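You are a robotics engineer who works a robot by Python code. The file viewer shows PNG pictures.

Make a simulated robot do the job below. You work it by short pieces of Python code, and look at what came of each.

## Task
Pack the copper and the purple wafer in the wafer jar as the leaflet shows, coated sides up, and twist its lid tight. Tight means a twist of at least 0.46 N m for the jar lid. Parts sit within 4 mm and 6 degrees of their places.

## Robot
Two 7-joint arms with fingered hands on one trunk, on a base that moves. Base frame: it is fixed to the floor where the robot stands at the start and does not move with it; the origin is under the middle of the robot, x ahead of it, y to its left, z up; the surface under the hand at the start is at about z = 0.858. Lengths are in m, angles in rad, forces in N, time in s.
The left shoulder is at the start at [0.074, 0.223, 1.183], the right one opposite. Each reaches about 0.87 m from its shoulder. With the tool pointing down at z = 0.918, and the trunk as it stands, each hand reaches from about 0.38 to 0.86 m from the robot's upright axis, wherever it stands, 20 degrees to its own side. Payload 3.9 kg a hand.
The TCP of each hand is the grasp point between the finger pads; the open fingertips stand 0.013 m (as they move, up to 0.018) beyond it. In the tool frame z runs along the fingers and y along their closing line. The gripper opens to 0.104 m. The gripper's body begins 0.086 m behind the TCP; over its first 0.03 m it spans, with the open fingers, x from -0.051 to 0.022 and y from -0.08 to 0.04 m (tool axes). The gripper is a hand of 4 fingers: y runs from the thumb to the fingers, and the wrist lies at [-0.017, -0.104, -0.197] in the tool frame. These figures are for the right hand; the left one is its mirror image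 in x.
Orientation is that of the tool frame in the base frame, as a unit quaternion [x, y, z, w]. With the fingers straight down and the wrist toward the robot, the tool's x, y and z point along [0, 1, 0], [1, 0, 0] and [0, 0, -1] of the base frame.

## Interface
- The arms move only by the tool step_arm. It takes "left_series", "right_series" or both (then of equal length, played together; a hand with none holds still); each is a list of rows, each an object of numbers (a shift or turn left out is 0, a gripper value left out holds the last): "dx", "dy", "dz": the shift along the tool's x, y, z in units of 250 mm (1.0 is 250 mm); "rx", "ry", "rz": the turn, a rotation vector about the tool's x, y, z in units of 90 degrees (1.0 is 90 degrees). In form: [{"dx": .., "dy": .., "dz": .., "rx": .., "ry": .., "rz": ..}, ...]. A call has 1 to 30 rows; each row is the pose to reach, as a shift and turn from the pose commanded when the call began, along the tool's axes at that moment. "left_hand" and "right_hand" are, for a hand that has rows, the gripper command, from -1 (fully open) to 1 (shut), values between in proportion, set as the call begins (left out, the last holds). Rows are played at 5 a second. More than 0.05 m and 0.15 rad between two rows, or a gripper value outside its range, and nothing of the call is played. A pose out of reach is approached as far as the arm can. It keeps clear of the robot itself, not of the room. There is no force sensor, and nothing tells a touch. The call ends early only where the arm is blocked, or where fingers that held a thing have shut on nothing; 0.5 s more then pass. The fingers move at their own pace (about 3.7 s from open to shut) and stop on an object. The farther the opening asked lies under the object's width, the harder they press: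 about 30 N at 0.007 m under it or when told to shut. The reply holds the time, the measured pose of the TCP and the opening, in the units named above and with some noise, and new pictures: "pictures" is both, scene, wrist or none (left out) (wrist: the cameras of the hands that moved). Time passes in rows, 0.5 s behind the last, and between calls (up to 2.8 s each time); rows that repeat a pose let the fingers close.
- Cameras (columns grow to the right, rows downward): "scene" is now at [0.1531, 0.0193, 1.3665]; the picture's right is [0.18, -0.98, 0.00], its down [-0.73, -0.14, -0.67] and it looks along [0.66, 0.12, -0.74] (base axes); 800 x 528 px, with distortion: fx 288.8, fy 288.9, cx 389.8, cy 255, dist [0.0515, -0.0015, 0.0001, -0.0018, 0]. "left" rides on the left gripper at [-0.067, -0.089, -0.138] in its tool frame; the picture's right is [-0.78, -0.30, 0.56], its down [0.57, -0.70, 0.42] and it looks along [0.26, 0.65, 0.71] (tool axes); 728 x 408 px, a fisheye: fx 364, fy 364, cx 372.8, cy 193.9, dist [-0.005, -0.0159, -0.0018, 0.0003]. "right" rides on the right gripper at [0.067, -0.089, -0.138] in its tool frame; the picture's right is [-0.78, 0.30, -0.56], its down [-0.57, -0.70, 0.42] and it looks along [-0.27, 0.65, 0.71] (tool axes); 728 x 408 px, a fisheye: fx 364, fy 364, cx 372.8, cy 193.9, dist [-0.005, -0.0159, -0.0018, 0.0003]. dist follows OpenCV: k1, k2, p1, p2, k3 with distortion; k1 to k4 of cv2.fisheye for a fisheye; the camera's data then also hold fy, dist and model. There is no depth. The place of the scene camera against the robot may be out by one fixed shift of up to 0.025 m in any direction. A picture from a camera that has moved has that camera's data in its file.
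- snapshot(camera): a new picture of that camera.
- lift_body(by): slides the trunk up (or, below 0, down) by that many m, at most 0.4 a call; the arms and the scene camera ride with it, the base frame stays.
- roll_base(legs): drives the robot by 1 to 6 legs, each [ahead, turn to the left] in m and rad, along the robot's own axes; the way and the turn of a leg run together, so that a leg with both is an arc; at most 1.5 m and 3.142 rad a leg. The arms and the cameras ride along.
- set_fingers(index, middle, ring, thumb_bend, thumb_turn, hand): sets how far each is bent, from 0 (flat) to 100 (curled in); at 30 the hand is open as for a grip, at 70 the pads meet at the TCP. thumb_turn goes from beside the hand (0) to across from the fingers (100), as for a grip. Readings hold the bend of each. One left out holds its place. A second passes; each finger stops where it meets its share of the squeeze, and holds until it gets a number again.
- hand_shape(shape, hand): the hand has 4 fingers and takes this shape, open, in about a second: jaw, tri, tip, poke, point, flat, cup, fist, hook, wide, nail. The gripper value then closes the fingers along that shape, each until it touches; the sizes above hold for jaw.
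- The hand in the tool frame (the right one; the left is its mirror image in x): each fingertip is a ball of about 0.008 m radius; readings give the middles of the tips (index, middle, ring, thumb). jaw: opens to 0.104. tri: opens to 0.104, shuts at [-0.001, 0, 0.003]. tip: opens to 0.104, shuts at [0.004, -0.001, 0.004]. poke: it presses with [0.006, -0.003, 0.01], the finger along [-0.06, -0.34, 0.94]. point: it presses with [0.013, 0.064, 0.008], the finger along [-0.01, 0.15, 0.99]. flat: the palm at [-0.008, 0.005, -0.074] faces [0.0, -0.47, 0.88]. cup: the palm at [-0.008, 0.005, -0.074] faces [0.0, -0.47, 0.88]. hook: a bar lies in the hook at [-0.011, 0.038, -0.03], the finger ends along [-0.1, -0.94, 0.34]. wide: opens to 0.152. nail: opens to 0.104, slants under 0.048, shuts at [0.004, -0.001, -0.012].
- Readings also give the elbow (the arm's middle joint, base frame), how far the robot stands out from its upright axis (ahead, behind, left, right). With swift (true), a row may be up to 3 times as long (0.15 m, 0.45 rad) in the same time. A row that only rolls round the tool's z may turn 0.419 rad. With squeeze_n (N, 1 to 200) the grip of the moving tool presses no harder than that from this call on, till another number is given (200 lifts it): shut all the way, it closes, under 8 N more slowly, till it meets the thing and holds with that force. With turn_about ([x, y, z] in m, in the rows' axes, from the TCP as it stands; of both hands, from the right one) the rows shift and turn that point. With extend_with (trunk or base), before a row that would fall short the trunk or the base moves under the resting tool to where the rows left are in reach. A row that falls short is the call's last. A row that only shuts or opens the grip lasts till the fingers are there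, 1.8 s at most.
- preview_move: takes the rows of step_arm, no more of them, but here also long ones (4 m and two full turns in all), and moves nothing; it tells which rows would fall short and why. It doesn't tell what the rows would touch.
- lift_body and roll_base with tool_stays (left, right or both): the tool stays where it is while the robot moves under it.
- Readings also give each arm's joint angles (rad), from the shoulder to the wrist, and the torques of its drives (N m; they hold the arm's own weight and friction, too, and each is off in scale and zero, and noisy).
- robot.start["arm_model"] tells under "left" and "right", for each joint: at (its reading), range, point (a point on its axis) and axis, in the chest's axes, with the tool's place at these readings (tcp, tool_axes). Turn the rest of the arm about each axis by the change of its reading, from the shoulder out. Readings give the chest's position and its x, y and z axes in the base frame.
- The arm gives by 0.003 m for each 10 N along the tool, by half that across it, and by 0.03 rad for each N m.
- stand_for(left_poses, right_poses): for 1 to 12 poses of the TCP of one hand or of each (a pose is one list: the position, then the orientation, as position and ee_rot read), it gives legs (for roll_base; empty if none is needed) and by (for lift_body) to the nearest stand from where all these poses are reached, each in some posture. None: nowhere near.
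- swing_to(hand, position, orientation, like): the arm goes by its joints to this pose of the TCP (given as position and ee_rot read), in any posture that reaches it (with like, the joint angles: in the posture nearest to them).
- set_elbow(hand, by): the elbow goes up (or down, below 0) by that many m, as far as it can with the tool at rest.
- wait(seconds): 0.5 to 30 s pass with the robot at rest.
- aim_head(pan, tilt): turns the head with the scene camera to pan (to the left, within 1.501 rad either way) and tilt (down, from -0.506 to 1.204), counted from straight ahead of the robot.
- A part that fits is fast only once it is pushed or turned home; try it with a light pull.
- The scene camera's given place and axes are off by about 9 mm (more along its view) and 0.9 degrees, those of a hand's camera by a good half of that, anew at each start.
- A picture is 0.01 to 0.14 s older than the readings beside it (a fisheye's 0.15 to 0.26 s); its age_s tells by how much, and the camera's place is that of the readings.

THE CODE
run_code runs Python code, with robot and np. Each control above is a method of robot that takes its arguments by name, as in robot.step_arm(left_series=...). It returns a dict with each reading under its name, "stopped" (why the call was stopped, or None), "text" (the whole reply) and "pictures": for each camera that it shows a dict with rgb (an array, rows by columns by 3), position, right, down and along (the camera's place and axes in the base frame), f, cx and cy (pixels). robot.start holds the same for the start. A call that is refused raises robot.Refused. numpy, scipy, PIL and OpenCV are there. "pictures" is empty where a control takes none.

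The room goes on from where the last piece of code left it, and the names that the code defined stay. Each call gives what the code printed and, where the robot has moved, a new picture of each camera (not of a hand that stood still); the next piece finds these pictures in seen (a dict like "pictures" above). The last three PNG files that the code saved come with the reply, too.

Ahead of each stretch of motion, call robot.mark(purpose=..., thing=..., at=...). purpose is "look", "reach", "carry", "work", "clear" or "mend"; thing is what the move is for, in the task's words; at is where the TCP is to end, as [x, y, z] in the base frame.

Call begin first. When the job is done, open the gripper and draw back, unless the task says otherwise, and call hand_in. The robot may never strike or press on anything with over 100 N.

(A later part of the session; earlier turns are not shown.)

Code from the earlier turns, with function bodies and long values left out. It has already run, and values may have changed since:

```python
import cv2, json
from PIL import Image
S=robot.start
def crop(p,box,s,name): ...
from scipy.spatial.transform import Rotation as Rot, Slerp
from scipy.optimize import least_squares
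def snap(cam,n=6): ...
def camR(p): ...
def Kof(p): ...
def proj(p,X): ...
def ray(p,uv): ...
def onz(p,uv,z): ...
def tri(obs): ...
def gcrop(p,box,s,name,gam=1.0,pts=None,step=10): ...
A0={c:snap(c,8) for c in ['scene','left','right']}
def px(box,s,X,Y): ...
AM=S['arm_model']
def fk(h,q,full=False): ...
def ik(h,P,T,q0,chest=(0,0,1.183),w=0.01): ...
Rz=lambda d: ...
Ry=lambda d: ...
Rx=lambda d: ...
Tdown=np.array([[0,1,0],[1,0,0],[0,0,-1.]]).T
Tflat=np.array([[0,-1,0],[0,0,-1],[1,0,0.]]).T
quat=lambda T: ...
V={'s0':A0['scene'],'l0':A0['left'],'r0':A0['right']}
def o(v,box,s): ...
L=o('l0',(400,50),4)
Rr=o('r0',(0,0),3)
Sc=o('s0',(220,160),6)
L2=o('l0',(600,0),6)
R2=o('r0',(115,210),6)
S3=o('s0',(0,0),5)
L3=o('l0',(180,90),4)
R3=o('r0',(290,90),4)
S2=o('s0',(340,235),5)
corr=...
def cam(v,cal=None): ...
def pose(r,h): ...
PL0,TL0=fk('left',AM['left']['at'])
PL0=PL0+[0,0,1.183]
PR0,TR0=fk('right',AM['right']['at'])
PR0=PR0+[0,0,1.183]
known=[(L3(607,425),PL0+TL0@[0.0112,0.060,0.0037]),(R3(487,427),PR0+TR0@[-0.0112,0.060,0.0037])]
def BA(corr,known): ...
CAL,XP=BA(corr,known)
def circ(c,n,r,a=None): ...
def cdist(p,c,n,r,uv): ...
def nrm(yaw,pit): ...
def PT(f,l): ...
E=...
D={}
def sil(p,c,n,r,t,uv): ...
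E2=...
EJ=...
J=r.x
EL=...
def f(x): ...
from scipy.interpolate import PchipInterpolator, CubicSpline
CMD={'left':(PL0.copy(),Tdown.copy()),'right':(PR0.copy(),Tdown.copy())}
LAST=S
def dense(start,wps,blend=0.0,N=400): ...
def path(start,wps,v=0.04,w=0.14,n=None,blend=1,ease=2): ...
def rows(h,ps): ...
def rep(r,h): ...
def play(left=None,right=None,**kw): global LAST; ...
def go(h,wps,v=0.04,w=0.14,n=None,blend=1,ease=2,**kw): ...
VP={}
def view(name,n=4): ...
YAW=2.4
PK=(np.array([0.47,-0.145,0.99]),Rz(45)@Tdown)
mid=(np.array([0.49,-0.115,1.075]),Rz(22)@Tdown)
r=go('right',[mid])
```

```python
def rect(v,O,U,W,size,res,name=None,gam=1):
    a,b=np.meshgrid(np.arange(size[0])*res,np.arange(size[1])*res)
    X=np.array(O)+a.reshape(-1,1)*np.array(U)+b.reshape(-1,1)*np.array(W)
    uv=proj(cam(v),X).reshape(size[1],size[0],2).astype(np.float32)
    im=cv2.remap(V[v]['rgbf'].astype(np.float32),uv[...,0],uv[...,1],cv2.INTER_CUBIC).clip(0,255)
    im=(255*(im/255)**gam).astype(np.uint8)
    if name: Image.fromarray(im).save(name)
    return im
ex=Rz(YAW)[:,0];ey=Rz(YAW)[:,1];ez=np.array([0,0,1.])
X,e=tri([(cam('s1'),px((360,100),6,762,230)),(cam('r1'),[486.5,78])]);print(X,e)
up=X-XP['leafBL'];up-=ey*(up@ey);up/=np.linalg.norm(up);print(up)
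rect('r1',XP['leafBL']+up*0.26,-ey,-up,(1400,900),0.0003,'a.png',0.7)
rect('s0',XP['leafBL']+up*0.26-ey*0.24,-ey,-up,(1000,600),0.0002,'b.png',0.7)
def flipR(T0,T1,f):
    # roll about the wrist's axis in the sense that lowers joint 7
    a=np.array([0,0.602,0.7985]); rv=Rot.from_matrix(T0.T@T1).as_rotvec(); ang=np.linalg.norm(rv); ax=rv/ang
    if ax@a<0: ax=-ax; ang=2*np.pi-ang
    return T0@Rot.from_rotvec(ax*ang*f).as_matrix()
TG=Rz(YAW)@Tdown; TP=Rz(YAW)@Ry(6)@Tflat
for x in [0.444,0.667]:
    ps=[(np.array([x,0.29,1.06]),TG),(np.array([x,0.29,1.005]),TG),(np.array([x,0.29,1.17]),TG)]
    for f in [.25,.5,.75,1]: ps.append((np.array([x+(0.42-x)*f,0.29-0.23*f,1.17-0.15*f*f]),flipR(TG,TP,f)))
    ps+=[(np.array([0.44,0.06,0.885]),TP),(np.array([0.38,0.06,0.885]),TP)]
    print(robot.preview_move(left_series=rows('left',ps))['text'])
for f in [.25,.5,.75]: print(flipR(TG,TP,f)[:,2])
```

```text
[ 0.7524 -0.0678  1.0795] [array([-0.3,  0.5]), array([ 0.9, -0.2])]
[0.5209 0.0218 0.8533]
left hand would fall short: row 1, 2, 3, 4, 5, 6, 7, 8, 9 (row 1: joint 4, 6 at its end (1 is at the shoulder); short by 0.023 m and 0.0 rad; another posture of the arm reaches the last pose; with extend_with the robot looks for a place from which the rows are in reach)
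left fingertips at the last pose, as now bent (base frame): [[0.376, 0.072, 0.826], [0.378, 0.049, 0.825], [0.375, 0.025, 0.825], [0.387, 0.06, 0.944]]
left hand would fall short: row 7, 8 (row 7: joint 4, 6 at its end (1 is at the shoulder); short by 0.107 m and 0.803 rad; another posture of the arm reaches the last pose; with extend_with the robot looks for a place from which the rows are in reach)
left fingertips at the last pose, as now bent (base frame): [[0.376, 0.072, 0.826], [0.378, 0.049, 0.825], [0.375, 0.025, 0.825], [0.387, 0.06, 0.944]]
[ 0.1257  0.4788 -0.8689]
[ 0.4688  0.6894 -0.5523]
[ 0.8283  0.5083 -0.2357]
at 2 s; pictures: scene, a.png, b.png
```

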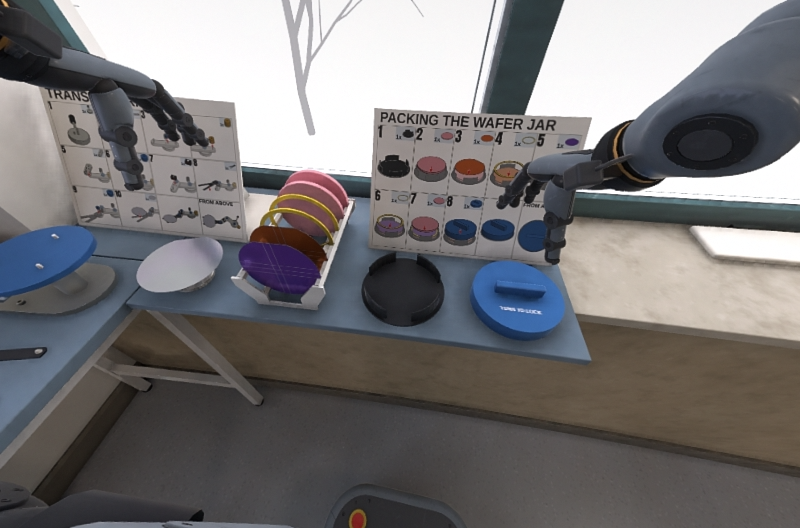

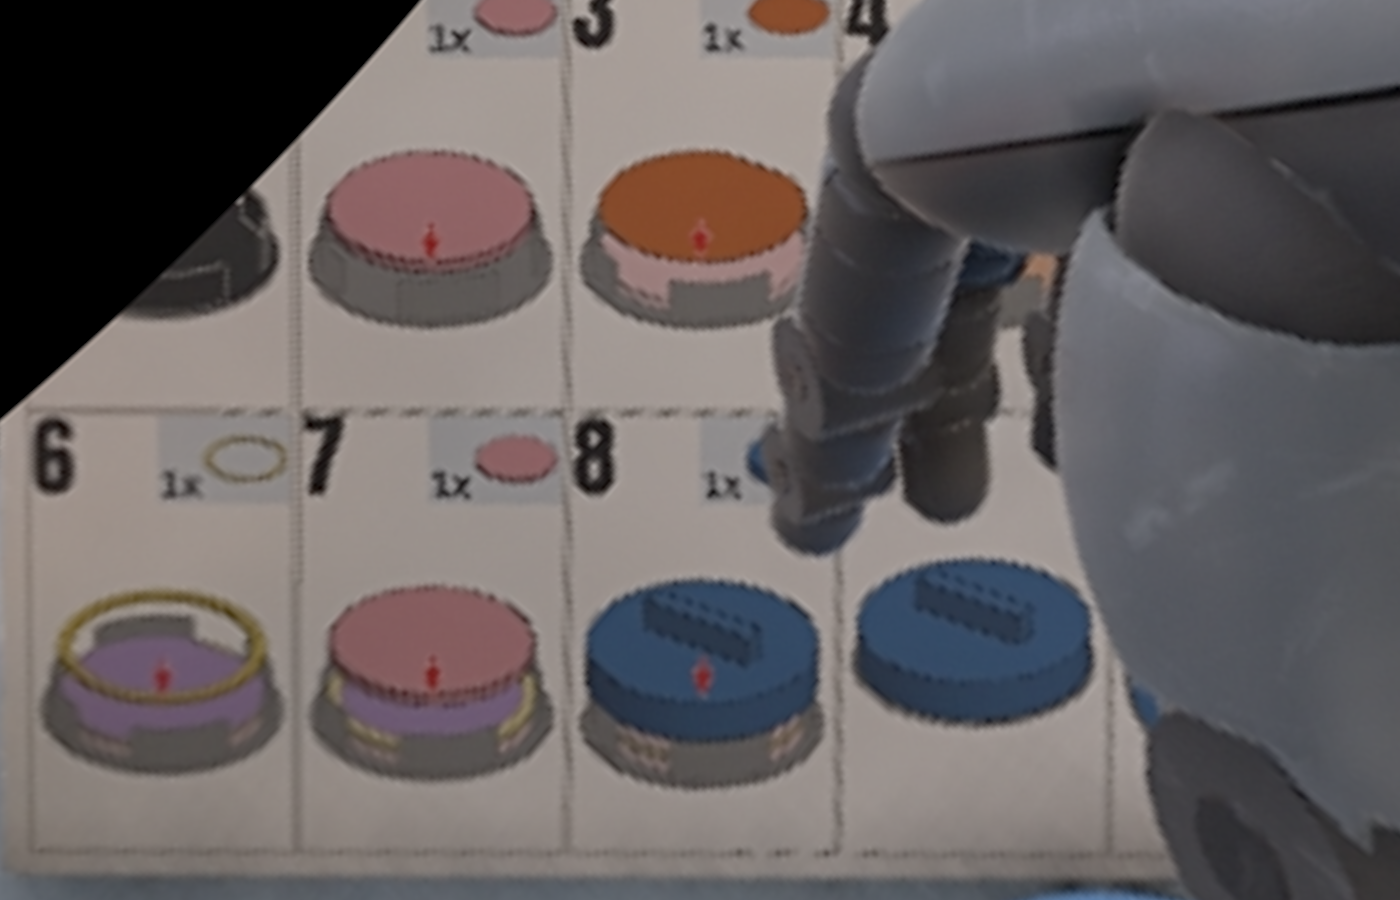

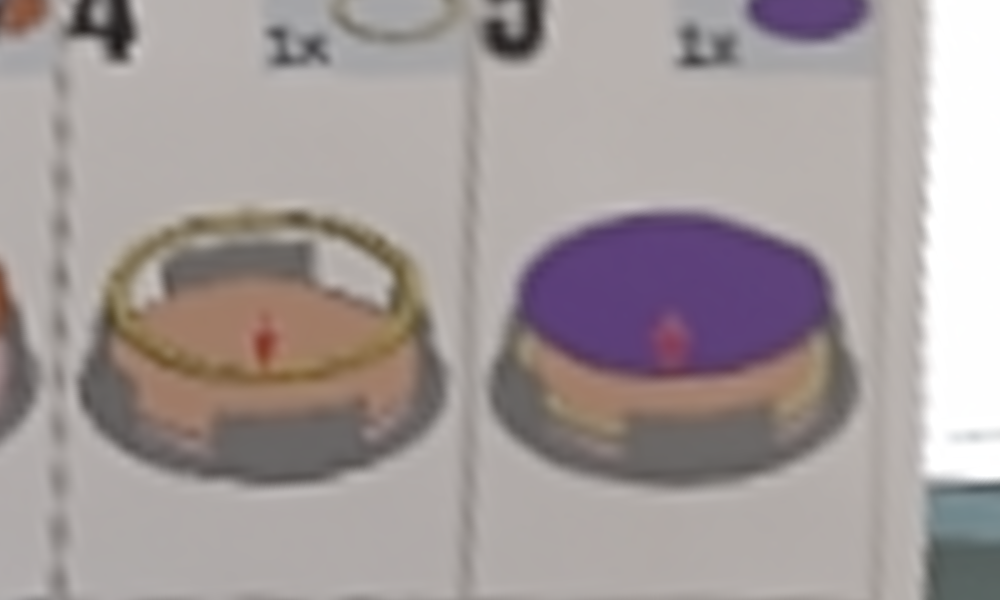

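```python
WR={'left':np.array([0.017,-0.104,-0.197]),'right':np.array([-0.017,-0.104,-0.197])}
def track(h,ps,q,ch):
    rg=np.array(AM[h]['range']); mid=rg.mean(1); worst=np.full(7,9.); emax=0; Q=[]
    for P,T in ps:
        q0=q.copy()
        def f(q):
            p,t=fk(h,q); m=np.minimum(q-rg[:,0],rg[:,1]-q)
            return np.r_[(p+ch-P)*10,Rot.from_matrix(t@T.T).as_rotvec()*2,0.02*(q-q0),0.03*np.maximum(0,0.7-m)]
        r=least_squares(f,np.clip(q0,rg[:,0]+.02,rg[:,1]-.02),bounds=(rg[:,0]+.01,rg[:,1]-.01)); q=r.x; Q.append(q)
        worst=np.minimum(worst,np.minimum(q-rg[:,0],rg[:,1]-q)); emax=max(emax,np.linalg.norm(r.fun[:6]))
    return worst,emax,np.array(Q)
for back,up in [(0.06,0.15),(0.08,0.1),(0.09,0.15),(0.11,0.05),(0.11,0.1),(0.13,0.05)]:
    ch=np.array([-back,0,1.183+up]); print('back',back,'up',up)
    for x in [0.444,0.667]:
        ps=[(np.array([x,0.29,1.06]),TG),(np.array([x,0.29,1.005]),TG),(np.array([x,0.29,1.12]),TG)]
        w0=ps[-1][0]+TG@WR['left']; w1=np.array([0.43,0.06,0.97])+TP@WR['left']
        for f in [.25,.5,.75,1]:
            T=flipR(TG,TP,f); ps.append((w0+(w1-w0)*[f,f,f*f]-T@WR['left'],T))
        ps+=[(np.array([0.44,0.06,0.885]),TP),(np.array([0.38,0.06,0.885]),TP)]
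        w,e,Q=track('left',ps,np.array(S['left_joint angles']),ch); print('  ',x,w.round(2),round(e,3))
    ps=[(np.array([0.512,-0.162,0.9]),TG)]+[(np.array([0.503,0.064,0.9]),Rz(-a)@TG) for a in range(0,271,30)]
    w,e,Q=track('right',ps,np.array(LAST['right_joint angles']),ch); print('   lid',w.round(2),round(e,3),Q[1].round(2),Q[-1].round(2))
```

```text
back 0.06 up 0.15
   0.444 [1.09 1.03 0.81 0.04 2.19 0.49 1.74] 0.0
   0.667 [1.8  0.97 0.79 0.32 2.28 0.56 1.77] 0.0
   lid [1.64 0.09 1.02 0.1  0.01 0.26 0.93] 0.452 [ 1.15  0.41 -1.41  1.33 -2.55  1.09 -1.76] [ 0.68  0.01 -0.23  0.84 -2.29  1.31  1.75]
back 0.08 up 0.1
   0.444 [1.22 1.09 0.78 0.03 2.01 0.47 1.77] 0.0
   0.667 [1.93 0.99 0.79 0.28 2.18 0.53 1.77] 0.001
   lid [1.56 0.11 1.06 0.1  0.01 0.18 0.86] 0.452 [ 1.22  0.45 -1.37  1.35 -2.46  1.12 -1.83] [ 0.77  0.03 -0.21  0.85 -2.28  1.38  1.81]
back 0.09 up 0.15
   0.444 [1.19 1.02 0.81 0.13 2.2  0.51 1.74] 0.0
   0.667 [1.84 0.92 0.81 0.41 2.29 0.62 1.74] 0.001
   lid [1.64 0.11 1.03 0.1  0.01 0.31 0.86] 0.611 [ 1.18  0.37 -1.42  1.19 -2.5   1.01 -1.82] [ 0.81 -0.07  0.01  0.62 -2.45  1.3   1.63]
back 0.11 up 0.05
   0.444 [1.4  1.15 0.77 0.1  1.86 0.48 1.77] 0.0
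   0.667 [1.84 0.97 0.81 0.31 2.11 0.53 1.74] 0.001
   lid [1.48 0.15 1.12 0.1  0.01 0.14 0.75] 0.537 [ 1.29  0.47 -1.31  1.3  -2.36  1.14 -1.93] [ 0.9  -0.03 -0.01  0.77 -2.42  1.48  1.78]
back 0.11 up 0.1
   0.444 [1.32 1.08 0.8  0.13 2.04 0.49 1.75] 0.0
   0.667 [1.93 0.93 0.83 0.39 2.21 0.59 1.72] 0.001
   lid [1.56 0.14 1.09 0.1  0.01 0.24 0.78] 0.617 [ 1.24  0.41 -1.36  1.21 -2.41  1.06 -1.9 ] [ 0.9  -0.05  0.03  0.63 -2.45  1.37  1.68]
back 0.13 up 0.05
   0.444 [1.47 1.14 0.8  0.17 1.89 0.47 1.74] 0.0
   0.667 [1.75 0.93 0.85 0.37 2.13 0.55 1.7 ] 0.001
   lid [1.48 0.17 1.15 0.1  0.01 0.17 0.7 ] 0.65 [ 1.3   0.44 -1.3   1.2  -2.33  1.1  -1.99] [ 1.01 -0.03  0.07  0.59 -2.45  1.43  1.71]
at 2 s; pictures: none, as the robot has not moved
```

```python
robot.mark(purpose='reach',thing='pink pad',at=[0.667,0.296,1.005])
r=robot.roll_base(legs=[[-0.11,0]],tool_stays='both'); print(r['text'])
r=robot.lift_body(by=0.07,tool_stays='both'); LAST=r; print(r['text'])
def fkpose(r,h):
    p,t=fk(h,r[h+'_joint angles']); C=np.array(r['chest axes']).T
    return C@p+r['chest position'],C@t
for h in CMD: rep(r,h); print(fkpose(r,h)[0])
```

```text
clock: 4.3
left_position: [0.4586, 0.3961, 1.1478]
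left_ee_rot: [0.707, 0.707, -0.001, 0.001]
left_finger_gap: 0.1034
left_shape: jaw
left_bend: [30.0, 30.0, 30.0, 30.0, 98.0]
left_fingertips: [[-0.0121, 0.0595, 0.0033], [0.0112, 0.0607, 0.0034], [0.0348, 0.0596, 0.0005], [-0.0008, -0.0603, 0.001]]
left_joint angles: [0.543, 1.227, 0.054, 1.922, 1.168, -1.637, 0.456]
left_joint torques: [12.64, 9.73, 9.11, 2.08, -1.04, 0.95, -0.03]
left_elbow: [0.086, 0.485, 1.1253]
right_position: [0.4897, -0.1166, 1.0758]
right_ee_rot: [0.558, 0.83, 0.0, 0.001]
right_finger_gap: 0.1037
right_shape: jaw
right_bend: [30.0, 30.0, 30.0, 30.0, 98.0]
right_fingertips: [[0.011, 0.0592, 0.0033], [-0.0114, 0.0596, 0.0039], [-0.0353, 0.0601, 0.0], [0.0, -0.0599, 0.0016]]
right_joint angles: [1.276, 1.169, -0.948, 1.672, -1.758, 1.176, -2.723]
right_joint torques: [15.23, 5.7, 11.08, 0.21, 0.51, -0.96, 0.03]
right_elbow: [0.1809, -0.4297, 1.2184]
trunk travel left (down, up): [-0.636, 0.304]
robot x, y, heading: [-0.1112, 0.0018, -0.005]
stands out: [0.681, 0.235, 0.56, 0.499]
chest position: [-0.1098, -0.0001, 1.183]
chest axes: [[1.0, -0.0011, 0.0004], [0.0011, 1.0, -0.0001], [-0.0004, 0.0001, 1.0]]
head pan, tilt: [0.183, 0.831]
clock: 6.0
left_position: [0.461, 0.3952, 1.1469]
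left_ee_rot: [0.708, 0.707, -0.001, 0.001]
left_finger_gap: 0.1034
left_shape: jaw
left_bend: [30.0, 30.0, 30.0, 30.0, 98.0]
left_fingertips: [[-0.0121, 0.0595, 0.0033], [0.0112, 0.0607, 0.0034], [0.0348, 0.0596, 0.0005], [-0.0008, -0.0603, 0.001]]
left_joint angles: [0.358, 1.168, 0.063, 1.984, 1.068, -1.517, 0.452]
left_joint torques: [12.7, 10.58, 9.6, 2.34, -0.91, 0.75, 0.01]
left_elbow: [0.063, 0.4812, 1.1626]
right_position: [0.4911, -0.1157, 1.0745]
right_ee_rot: [0.558, 0.83, 0.0, 0.001]
right_finger_gap: 0.1037
right_shape: jaw
right_bend: [30.0, 30.0, 30.0, 30.0, 98.0]
right_fingertips: [[0.011, 0.0592, 0.0033], [-0.0114, 0.0596, 0.0039], [-0.0353, 0.0601, 0.0], [0.0, -0.0599, 0.0016]]
right_joint angles: [1.175, 1.152, -1.0, 1.702, -1.854, 1.058, -2.684]
right_joint torques: [15.49, 6.89, 11.3, 0.93, 0.73, -0.75, -0.05]
right_elbow: [0.1789, -0.432, 1.2637]
trunk travel left (down, up): [-0.706, 0.234]
robot x, y, heading: [-0.1109, 0.0018, -0.005]
stands out: [0.682, 0.235, 0.56, 0.501]
chest position: [-0.1089, 0.0008, 1.2522]
chest axes: [[1.0, -0.001, -0.0001], [0.001, 1.0, 0.0], [0.0001, 0.0, 1.0]]
head pan, tilt: [0.183, 0.831]
left t 6.0 stop None P [0.461  0.3952 1.1469] err mm [ 2.7 -1.3 -1.1] rot err deg [-0.16  0.   -0.08] gap 0.1034
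   q [0.358, 1.168, 0.063, 1.984, 1.068, -1.517, 0.452] tau [12.7, 10.58, 9.6, 2.34, -0.91, 0.75, 0.01] bend [30.0, 30.0, 30.0, 30.0, 98.0] chest [-0.1089, 0.0008, 1.2522]
[0.4601 0.3971 1.1477]
right t 6.0 stop None P [ 0.4911 -0.1157  1.0745] err mm [ 1.1 -0.7 -0.5] rot err deg [-0.06 -0.09  0.17] gap 0.1037
   q [1.175, 1.152, -1.0, 1.702, -1.854, 1.058, -2.684] tau [15.49, 6.89, 11.3, 0.93, 0.73, -0.75, -0.05] bend [30.0, 30.0, 30.0, 30.0, 98.0] chest [-0.1089, 0.0008, 1.2522]
[ 0.4912 -0.1145  1.0755]
at 6 s; pictures: scene
```

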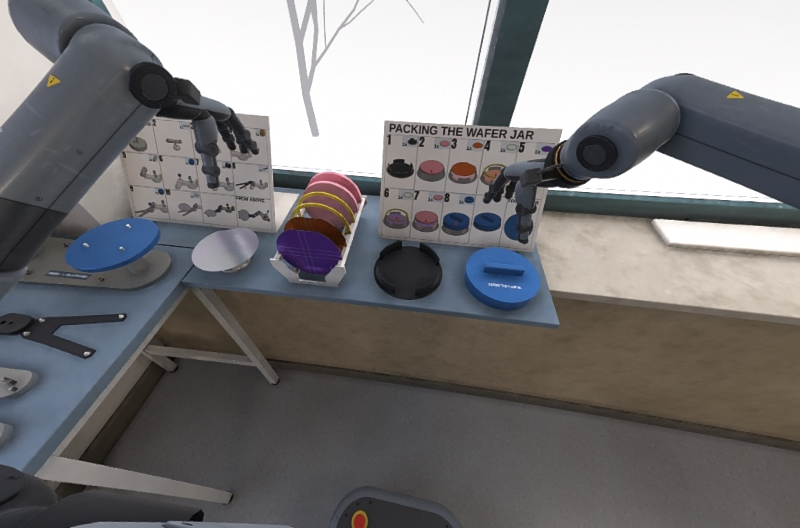

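```python
CMD['left']=(np.array([0.4595,0.3962,1.1476]),CMD['left'][1]); CMD['right']=(np.array([0.4908,-0.1152,1.075]),CMD['right'][1])
view('s2')
robot.mark(purpose='reach',thing='pink pad',at=[0.667,0.296,1.005])
r=robot.hand_shape(shape='tri',hand='left'); print(r['left_fingertips'],r['left_bend'])
r=go('left',[((0.56,0.32,1.125),Rz(1.2)@Tdown),((0.655,0.296,1.075),TG)],v=0.03,left_hand=0.45)
print(r['left_fingertips'])
view('l1'); view('s3')
gcrop(V['s3'],(230,90,400,230),7,'a.png',0.7)
```

```text
[[-0.0121, 0.0595, 0.0033], [0.0112, 0.0607, 0.0034], [0.0304, -0.0063, -0.0509], [-0.0008, -0.0603, 0.001]] [30.0, 30.0, 93.0, 30.0, 98.0]
left t 9.5 stop None P [0.6541 0.2946 1.0769] err mm [-0.9 -1.4  1.9] rot err deg [ 0.16  0.33 -0.13] gap 0.0266
   q [1.002, 0.744, -0.555, 1.206, 0.778, -1.278, 0.461] tau [20.22, 7.6, 8.21, 4.87, -1.14, 0.91, 0.02] bend [59.0, 59.0, 95.0, 60.0, 100.0] chest [-0.1086, 0.0008, 1.2521]
[[-0.0099, 0.0215, 0.0037], [0.0105, 0.0221, 0.004], [0.0303, -0.0074, -0.0546], [-0.0004, -0.0222, 0.0023]]
at 10 s; pictures: scene, left, a.png
```

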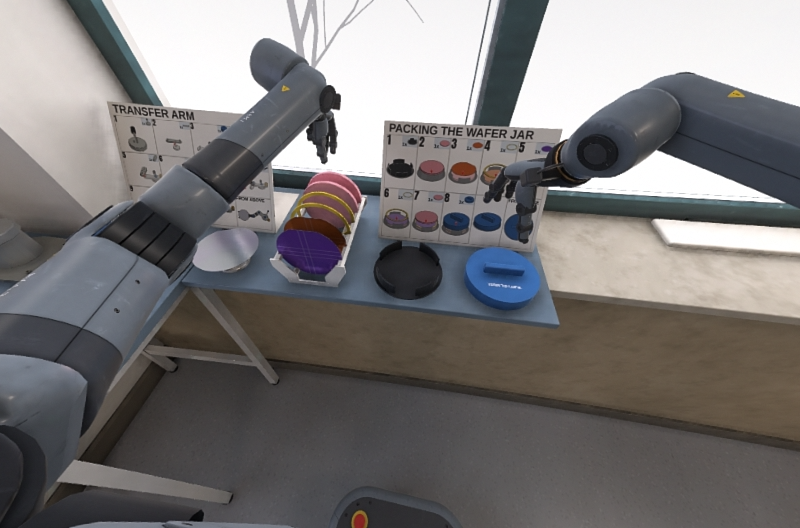

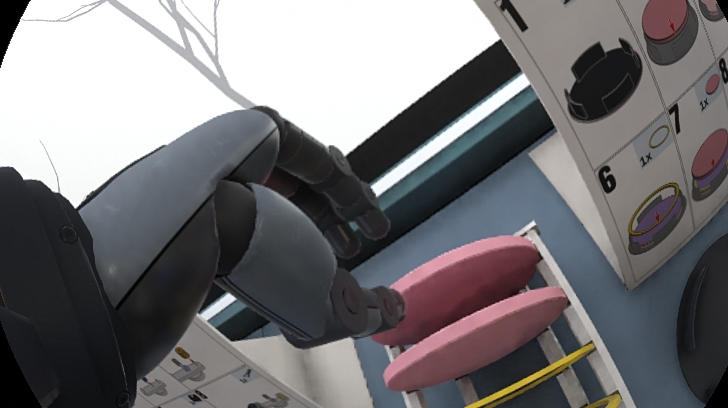

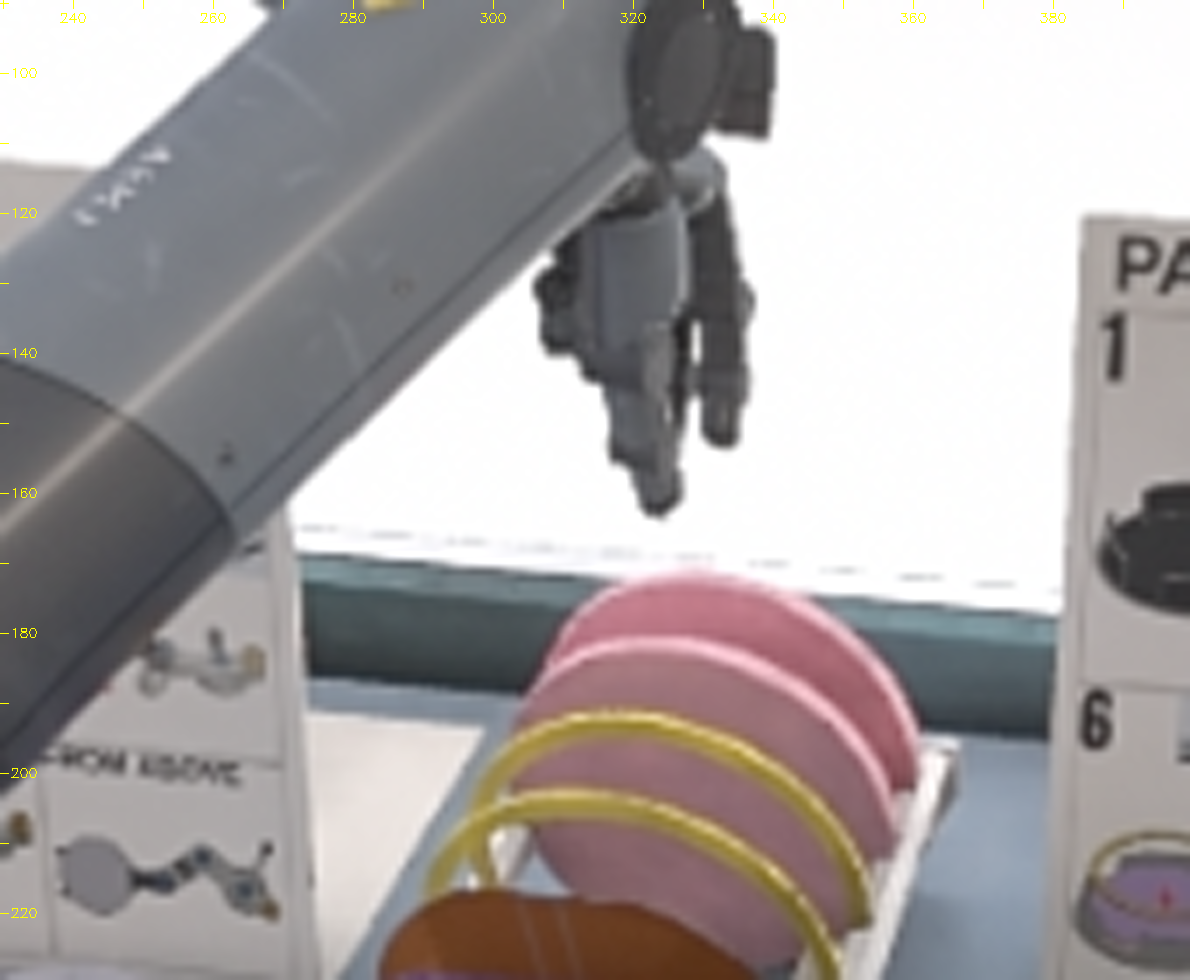

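```python
def ov(v):
    c=cam(v); pts=[]
    for k,x in D.items(): pts.append((proj(c,circ(x[:3],nrm(*x[3:5]),x[5],np.arange(0,360,6.))),(0,255,0)))
    pts.append((proj(c,circ(J[:3],ez,J[3],np.arange(0,360,6.))),(255,0,0)))
    pts.append((proj(c,[XP[k] for k in XP]),(0,255,255)))
    return pts
gcrop(V['l1'],(310,130,728,408),3,'a.png',0.6,ov('l1'))
gcrop(V['r1'],(20,0,270,270),5,'b.png',0.5,ov('r1'))
gcrop(V['r1'],(200,240,400,408),6,'c.png',0.9)
```

```text
at 10 s; pictures: a.png, b.png, c.png
```

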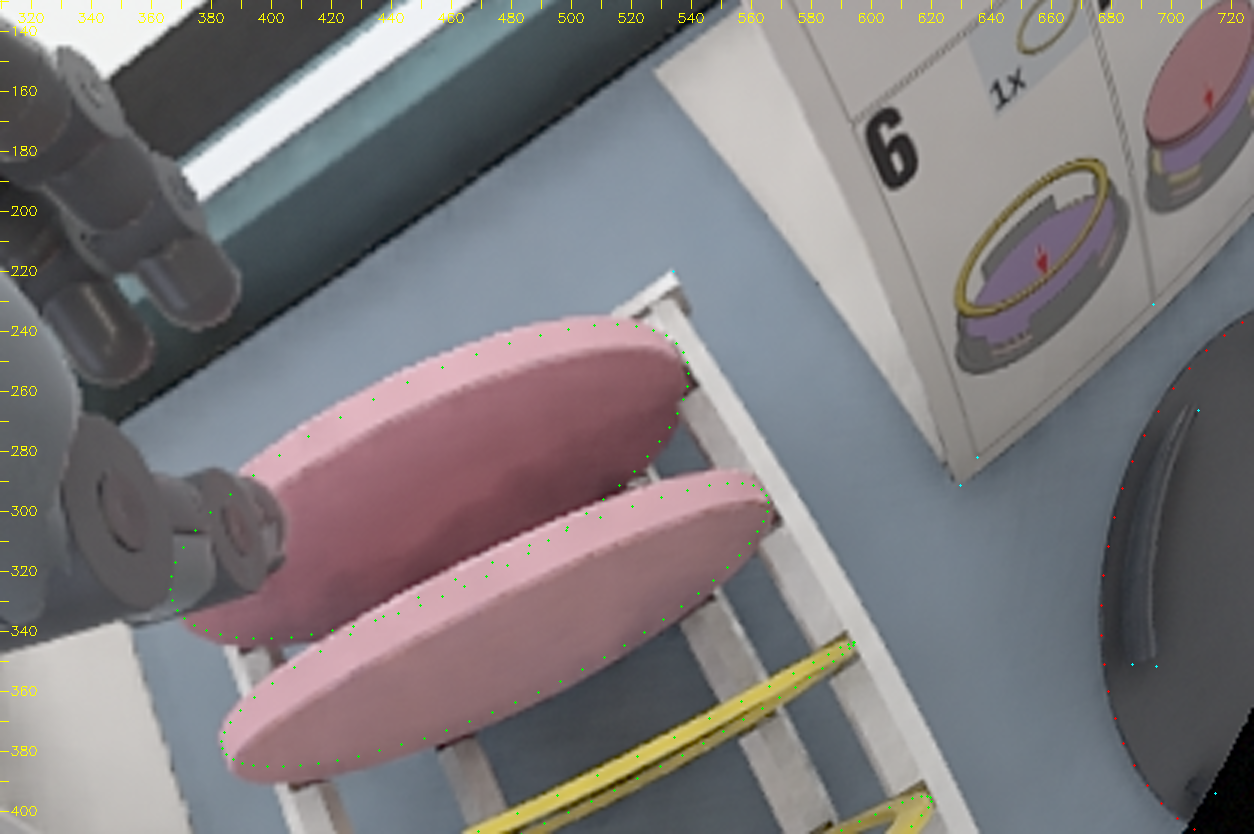

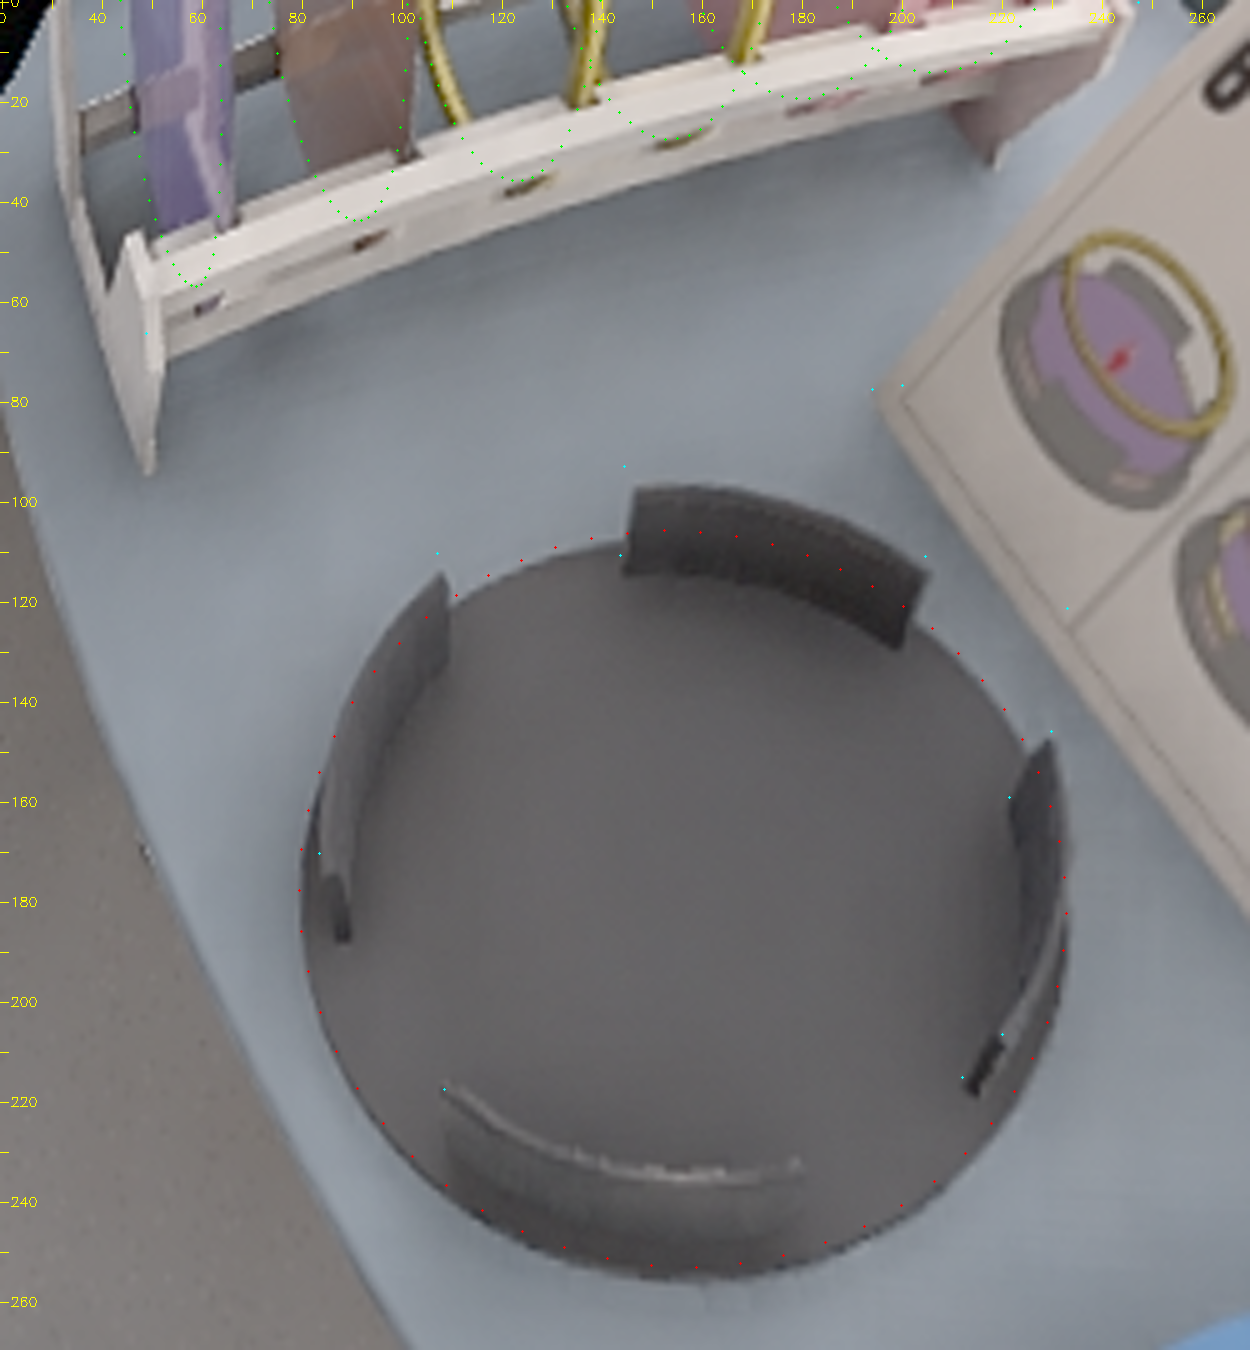

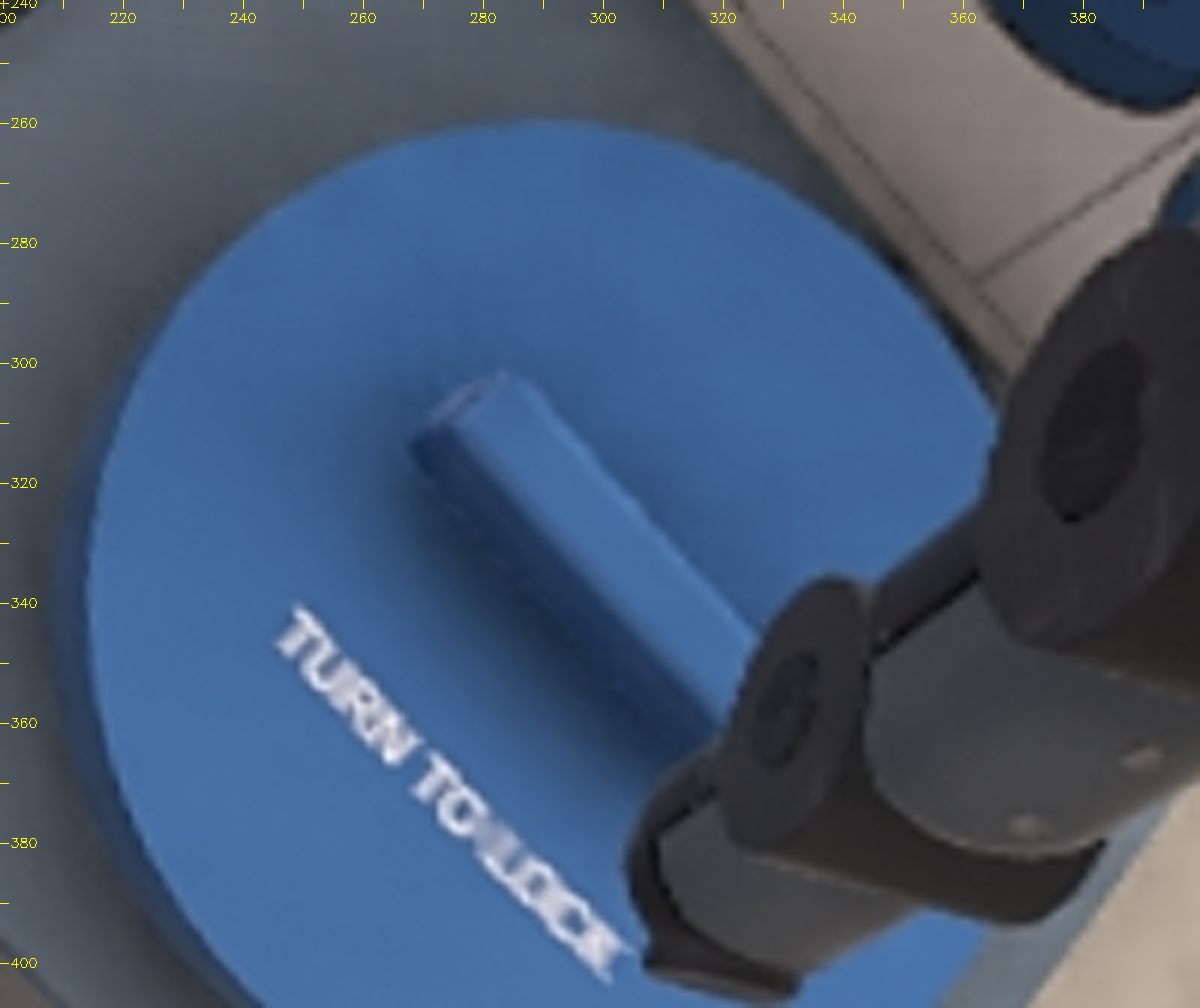

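```python
import time
from scipy.spatial import ConvexHull
def proj(p,X):
    X=np.atleast_2d(np.array(X,float)); R=p['R'] if 'R' in p else camR(p); Xc=(X-p['position'])@R; k=p['dist']
    if p['model']=='fisheye':
        r=np.hypot(Xc[:,0],Xc[:,1]); th=np.arctan2(r,Xc[:,2])
        td=th*(1+k[0]*th**2+k[1]*th**4+k[2]*th**6+k[3]*th**8); s=td/np.maximum(r,1e-9)
        return np.stack([p['f']*Xc[:,0]*s+p['cx'],p['fy']*Xc[:,1]*s+p['cy']],1)
    x=Xc[:,0]/Xc[:,2];y=Xc[:,1]/Xc[:,2];r2=x*x+y*y;g=1+k[0]*r2+k[1]*r2*r2
    return np.stack([p['f']*(x*g+2*k[2]*x*y+k[3]*(r2+2*x*x))+p['cx'],p['fy']*(y*g+k[2]*(r2+2*y*y)+2*k[3]*x*y)+p['cy']],1)
VN={}
def cam(v,cal=None,vn=None):
    p=V[v]; c=(cal or CAL)[v[0]]+(VN if vn is None else vn).get(v,0)
    if 'R0' not in p: p['R0']=camR(p)
    R0=p['R0']; R=R0@cv2.Rodrigues(np.array(c[:3]))[0]
    q=dict(p); q['position']=p['position']+R0@c[3:]; q['right'],q['down'],q['along']=R.T; q['R']=R
    return q
# leaflet matches
O=XP['leafBL']+up*0.30; res=0.0006; size=(730,510)
RI={v:cv2.cvtColor(rect(v,O,-ey,-up,size,res),cv2.COLOR_RGB2GRAY).astype(np.float32) for v in ['s1','s3','l0','l1','r0','r1']}
fe=cv2.goodFeaturesToTrack(cv2.GaussianBlur(RI['s1'],(0,0),2),60,0.05,45,blockSize=21)[:,0].astype(int)
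lc={}
for i,(a,b) in enumerate(fe):
    h=20;s=16
    if min(a,b)<h+s or a>size[0]-h-s-1 or b>size[1]-h-s-1: continue
    ob=[]
    for v,im in RI.items():
        W=im[b-h-s:b+h+s+1,a-h-s:a+h+s+1]
        if (W==0).mean()>0.01: continue
        m=cv2.matchTemplate(cv2.GaussianBlur(W,(0,0),1),RI['s1'][b-h:b+h+1,a-h:a+h+1],cv2.TM_CCOEFF_NORMED)
        m=cv2.resize(m,None,fx=5,fy=5,interpolation=cv2.INTER_CUBIC); _,mx,_,l=cv2.minMaxLoc(m)
        if mx>0.9:
            da,db=(np.array(l)-2)/5-s; ob.append((v,proj(cam(v),O-ey*(a+da)*res-up*(b+db)*res)[0]))
    if len(ob)>=4: lc['f%d'%i]=ob
print(len(lc),{v:sum(any(o_[0]==v for o_ in ob) for ob in lc.values()) for v in RI})
L4=o('l1',(310,130),3);R4=o('r1',(20,0),5)
corr['leafBL']+=[L4(956,485),R4(877,408)];corr['leafin']+=[L4(976,455),R4(903,403)];corr['leaf67']+=[L4(1153,301),R4(1071,627)]
corr['leafrear']=[L4(654,71),L(459,70)]
corr['rackFRb']=[R4(151,475),Sc(586,899)]
for k in [k for k in corr if k[0]=='j' or k in('rackFR','rackFL','rackBR')]: corr.pop(k)
corr.update(lc)
E2['pad2'].append(PT(L4,[(250,460),(320,411),(400,369),(480,336),(560,319),(620,317),(665,330),(195,634),(235,646)]))
E2['pad1'].append(PT(L4,[(219,740),(240,700),(290,655),(400,590),(500,536),(600,496),(680,476),(740,468),(773,500),(235,773),(285,783),(380,764),(520,713),(620,659)]))
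E2['ring2'].append(PT(L4,[(520,799),(600,758),(680,716),(800,655),(560,807),(640,770),(720,733)]))
EJ+=[PT(R4,[(480,588),(560,552),(955,655),(1005,718),(1067,950),(1045,1050),(980,1150),(880,1230),(760,1274),(640,1278),(520,1240),(410,1160),(335,1040),(303,910)]),PT(L4,[(1240,318),(1180,372),(1130,460),(1104,570),(1101,660),(1125,750),(1170,818)])]
# wall corners: (view point, azimuth of the wall's middle, which end, outer?, top?)
WC=[(L2(271,637),45,-1,1,1),(R2(704,105),45,-1,1,1),(R4(931,572),45,-1,1,1),(R4(902,650),45,-1,0,0),(R2(667,172),45,-1,0,0),(R4(636,488),45,1,1,1),(R4(623,576),45,1,0,0),(L2(293,924),45,1,.5,1),(L2(281,997),45,1,.5,0),
(L2(391,521),-45,1,1,1),(R2(952,260),-45,1,1,1),(R4(1051,738),-45,1,1,1),(L2(396,606),-45,1,0,0),(R2(893,311),-45,1,0,0),(L2(658,533),-45,-1,1,1),(R2(1091,659),-45,-1,1,1),(L2(646,620),-45,-1,0,0),(R2(1019,677),-45,-1,0,0),(R4(971,1093),-45,-1,.5,0),(R4(998,1042),-45,-1,.5,1),
(L2(452,1086),135,-1,.5,1),(R4(442,572),135,-1,1,1),(L2(757,1111),135,1,.5,1),(R4(331,877),135,1,.5,1),(R4(343,942),135,1,.5,0),(R2(272,905),135,1,.5,1),(R2(568,1060),225,-1,.5,1),(R4(446,1085),225,-1,.5,1),(R4(803,1166),225,1,.5,1)]
def wc(j,az,e,out,top):
    a=np.radians(az)+j[4]+e*j[5]; r=j[6]+out*j[7]
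    return np.array([j[0]+r*np.cos(a),j[1]+r*np.sin(a),j[2]+top*j[8]])
views=['s0','s1','s3','l0','l1','r0','r1']; ks=list(corr); names=['purple','copper','ring1','ring2','pad1','pad2']
EA={**E,**E2}
def un(x):
    i=18; vn={v:x[i+6*n:i+6*n+6] for n,v in enumerate(views)}; i+=6*len(views)
    d={k:x[i+7*n:i+7*n+7] for n,k in enumerate(names)}; i+=42
    return {'s':x[:6],'l':x[6:12],'r':x[12:18]},vn,d,x[i:i+9],x[i+9:].reshape(-1,3)
OB={v:([i for i,k in enumerate(ks) for w,uv in corr[k] if w==v],np.array([uv for k in ks for w,uv in corr[k] if w==v])) for v in views}
_c={}
def silc(v,C,x,uv,key):
    kk=(key,v,C['position'].tobytes(),C['R'].tobytes(),x.tobytes())
    if kk not in _c:
        if len(_c)>20000: _c.clear()
        _c[kk]=sil(C,x[:3]-[0,0,.002],ez,x[3],.004,uv) if key=='jar' else sil(C,x[:3],nrm(x[3],x[4]),x[5],x[6],uv)
    return _c[kk]
def f(x):
    cal,vn,d,j,X=un(x); C={v:cam(v,cal,vn) for v in views}; res=[]
    for v in views: res+=[((proj(C[v],X[OB[v][0]])-OB[v][1])/0.4).ravel(),vn[v]/[.002,.002,.002,.0008,.0008,.0008]]
    for (v,uv),Xk in known: res.append(proj(cam(v,cal,{}),Xk)[0]-uv)
    res+=[cal['s']/[.012,.012,.012,.012,.012,.014],cal['l']/[.007,.007,.007,.003,.003,.004],cal['r']/[.007,.007,.007,.003,.003,.004]]
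    for k in names:
        for v,uv in EA[k]: res.append(silc(v,C[v],d[k],uv,k)/0.6)
        res.append([(d[k][5]-.075)/.001,(d[k][6]-.001)/.0002] if k in E else [(d[k][5]-.075)/.001,(d[k][6]-.005)/.002])
    for v,uv in EJ: res.append(silc(v,C[v],j,uv,'jar')/0.6)
    for (v,uv),*a in WC: res.append((proj(C[v],wc(j,*a))[0]-uv)/0.6)
    return np.concatenate(res)
x0=np.r_[CAL['s'],CAL['l'],CAL['r'],np.zeros(6*len(views)),np.concatenate([np.r_[D[k][:6],.001 if k in E else .005] for k in names]),J[:2],.86,J[3],.04,.47,.077,.003,.028,np.ravel([tri([(cam(v),uv) for v,uv in corr[k]])[0] for k in ks])]
t=time.time(); r=least_squares(f,x0,loss='soft_l1',x_scale=0.01,max_nfev=25); print(time.time()-t,r.fun.std())
CAL,VN,D,J,X=un(r.x); XP.update(zip(ks,X))
print(CAL);print(VN);print('jar',J,np.degrees(J[4:6]))
for k in D: print(k,D[k],np.degrees(D[k][3:5]),'top',circ(D[k][:3],nrm(*D[k][3:5]),D[k][5],[0])[0])
for k in ['leafBL','l2BR','leafrear','rackFRb']: print(k,XP[k])
```

```text
0 {'s1': 0, 's3': 0, 'l0': 0, 'l1': 0, 'r0': 0, 'r1': 0}
Traceback (most recent call last):
  File "code13", line 80, in <module>
    t=time.time(); r=least_squares(f,x0,loss='soft_l1',x_scale=0.01,max_nfev=25); print(time.time()-t,r.fun.std())
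                     ~~~~~~~~~~~~~^^^^^^^^^^^^^^^^^^^^^^^^^^^^^^^^^^^^^^^^^^^^^^
  File "code13", line 70, in f
    for v in views: res+=[((proj(C[v],X[OB[v][0]])-OB[v][1])/0.4).ravel(),vn[v]/[.002,.002,.002,.0008,.0008,.0008]]
                            ~~~~~~~~~~~~~~~~~~~~~~^~~~~~~~~
ValueError: operands could not be broadcast together with shapes (0,2) (0,)
at 10 s; pictures: none, as the robot has not moved
```

```python
Image.fromarray(np.vstack([np.hstack([RI[v] for v in vs]) for vs in (['s1','s3'],['l0','l1'],['r0','r1'])]).astype(np.uint8)).save('a.png'); print(len(fe),up)
```

```text
34 0.05
at 10 s; pictures: a.png
```

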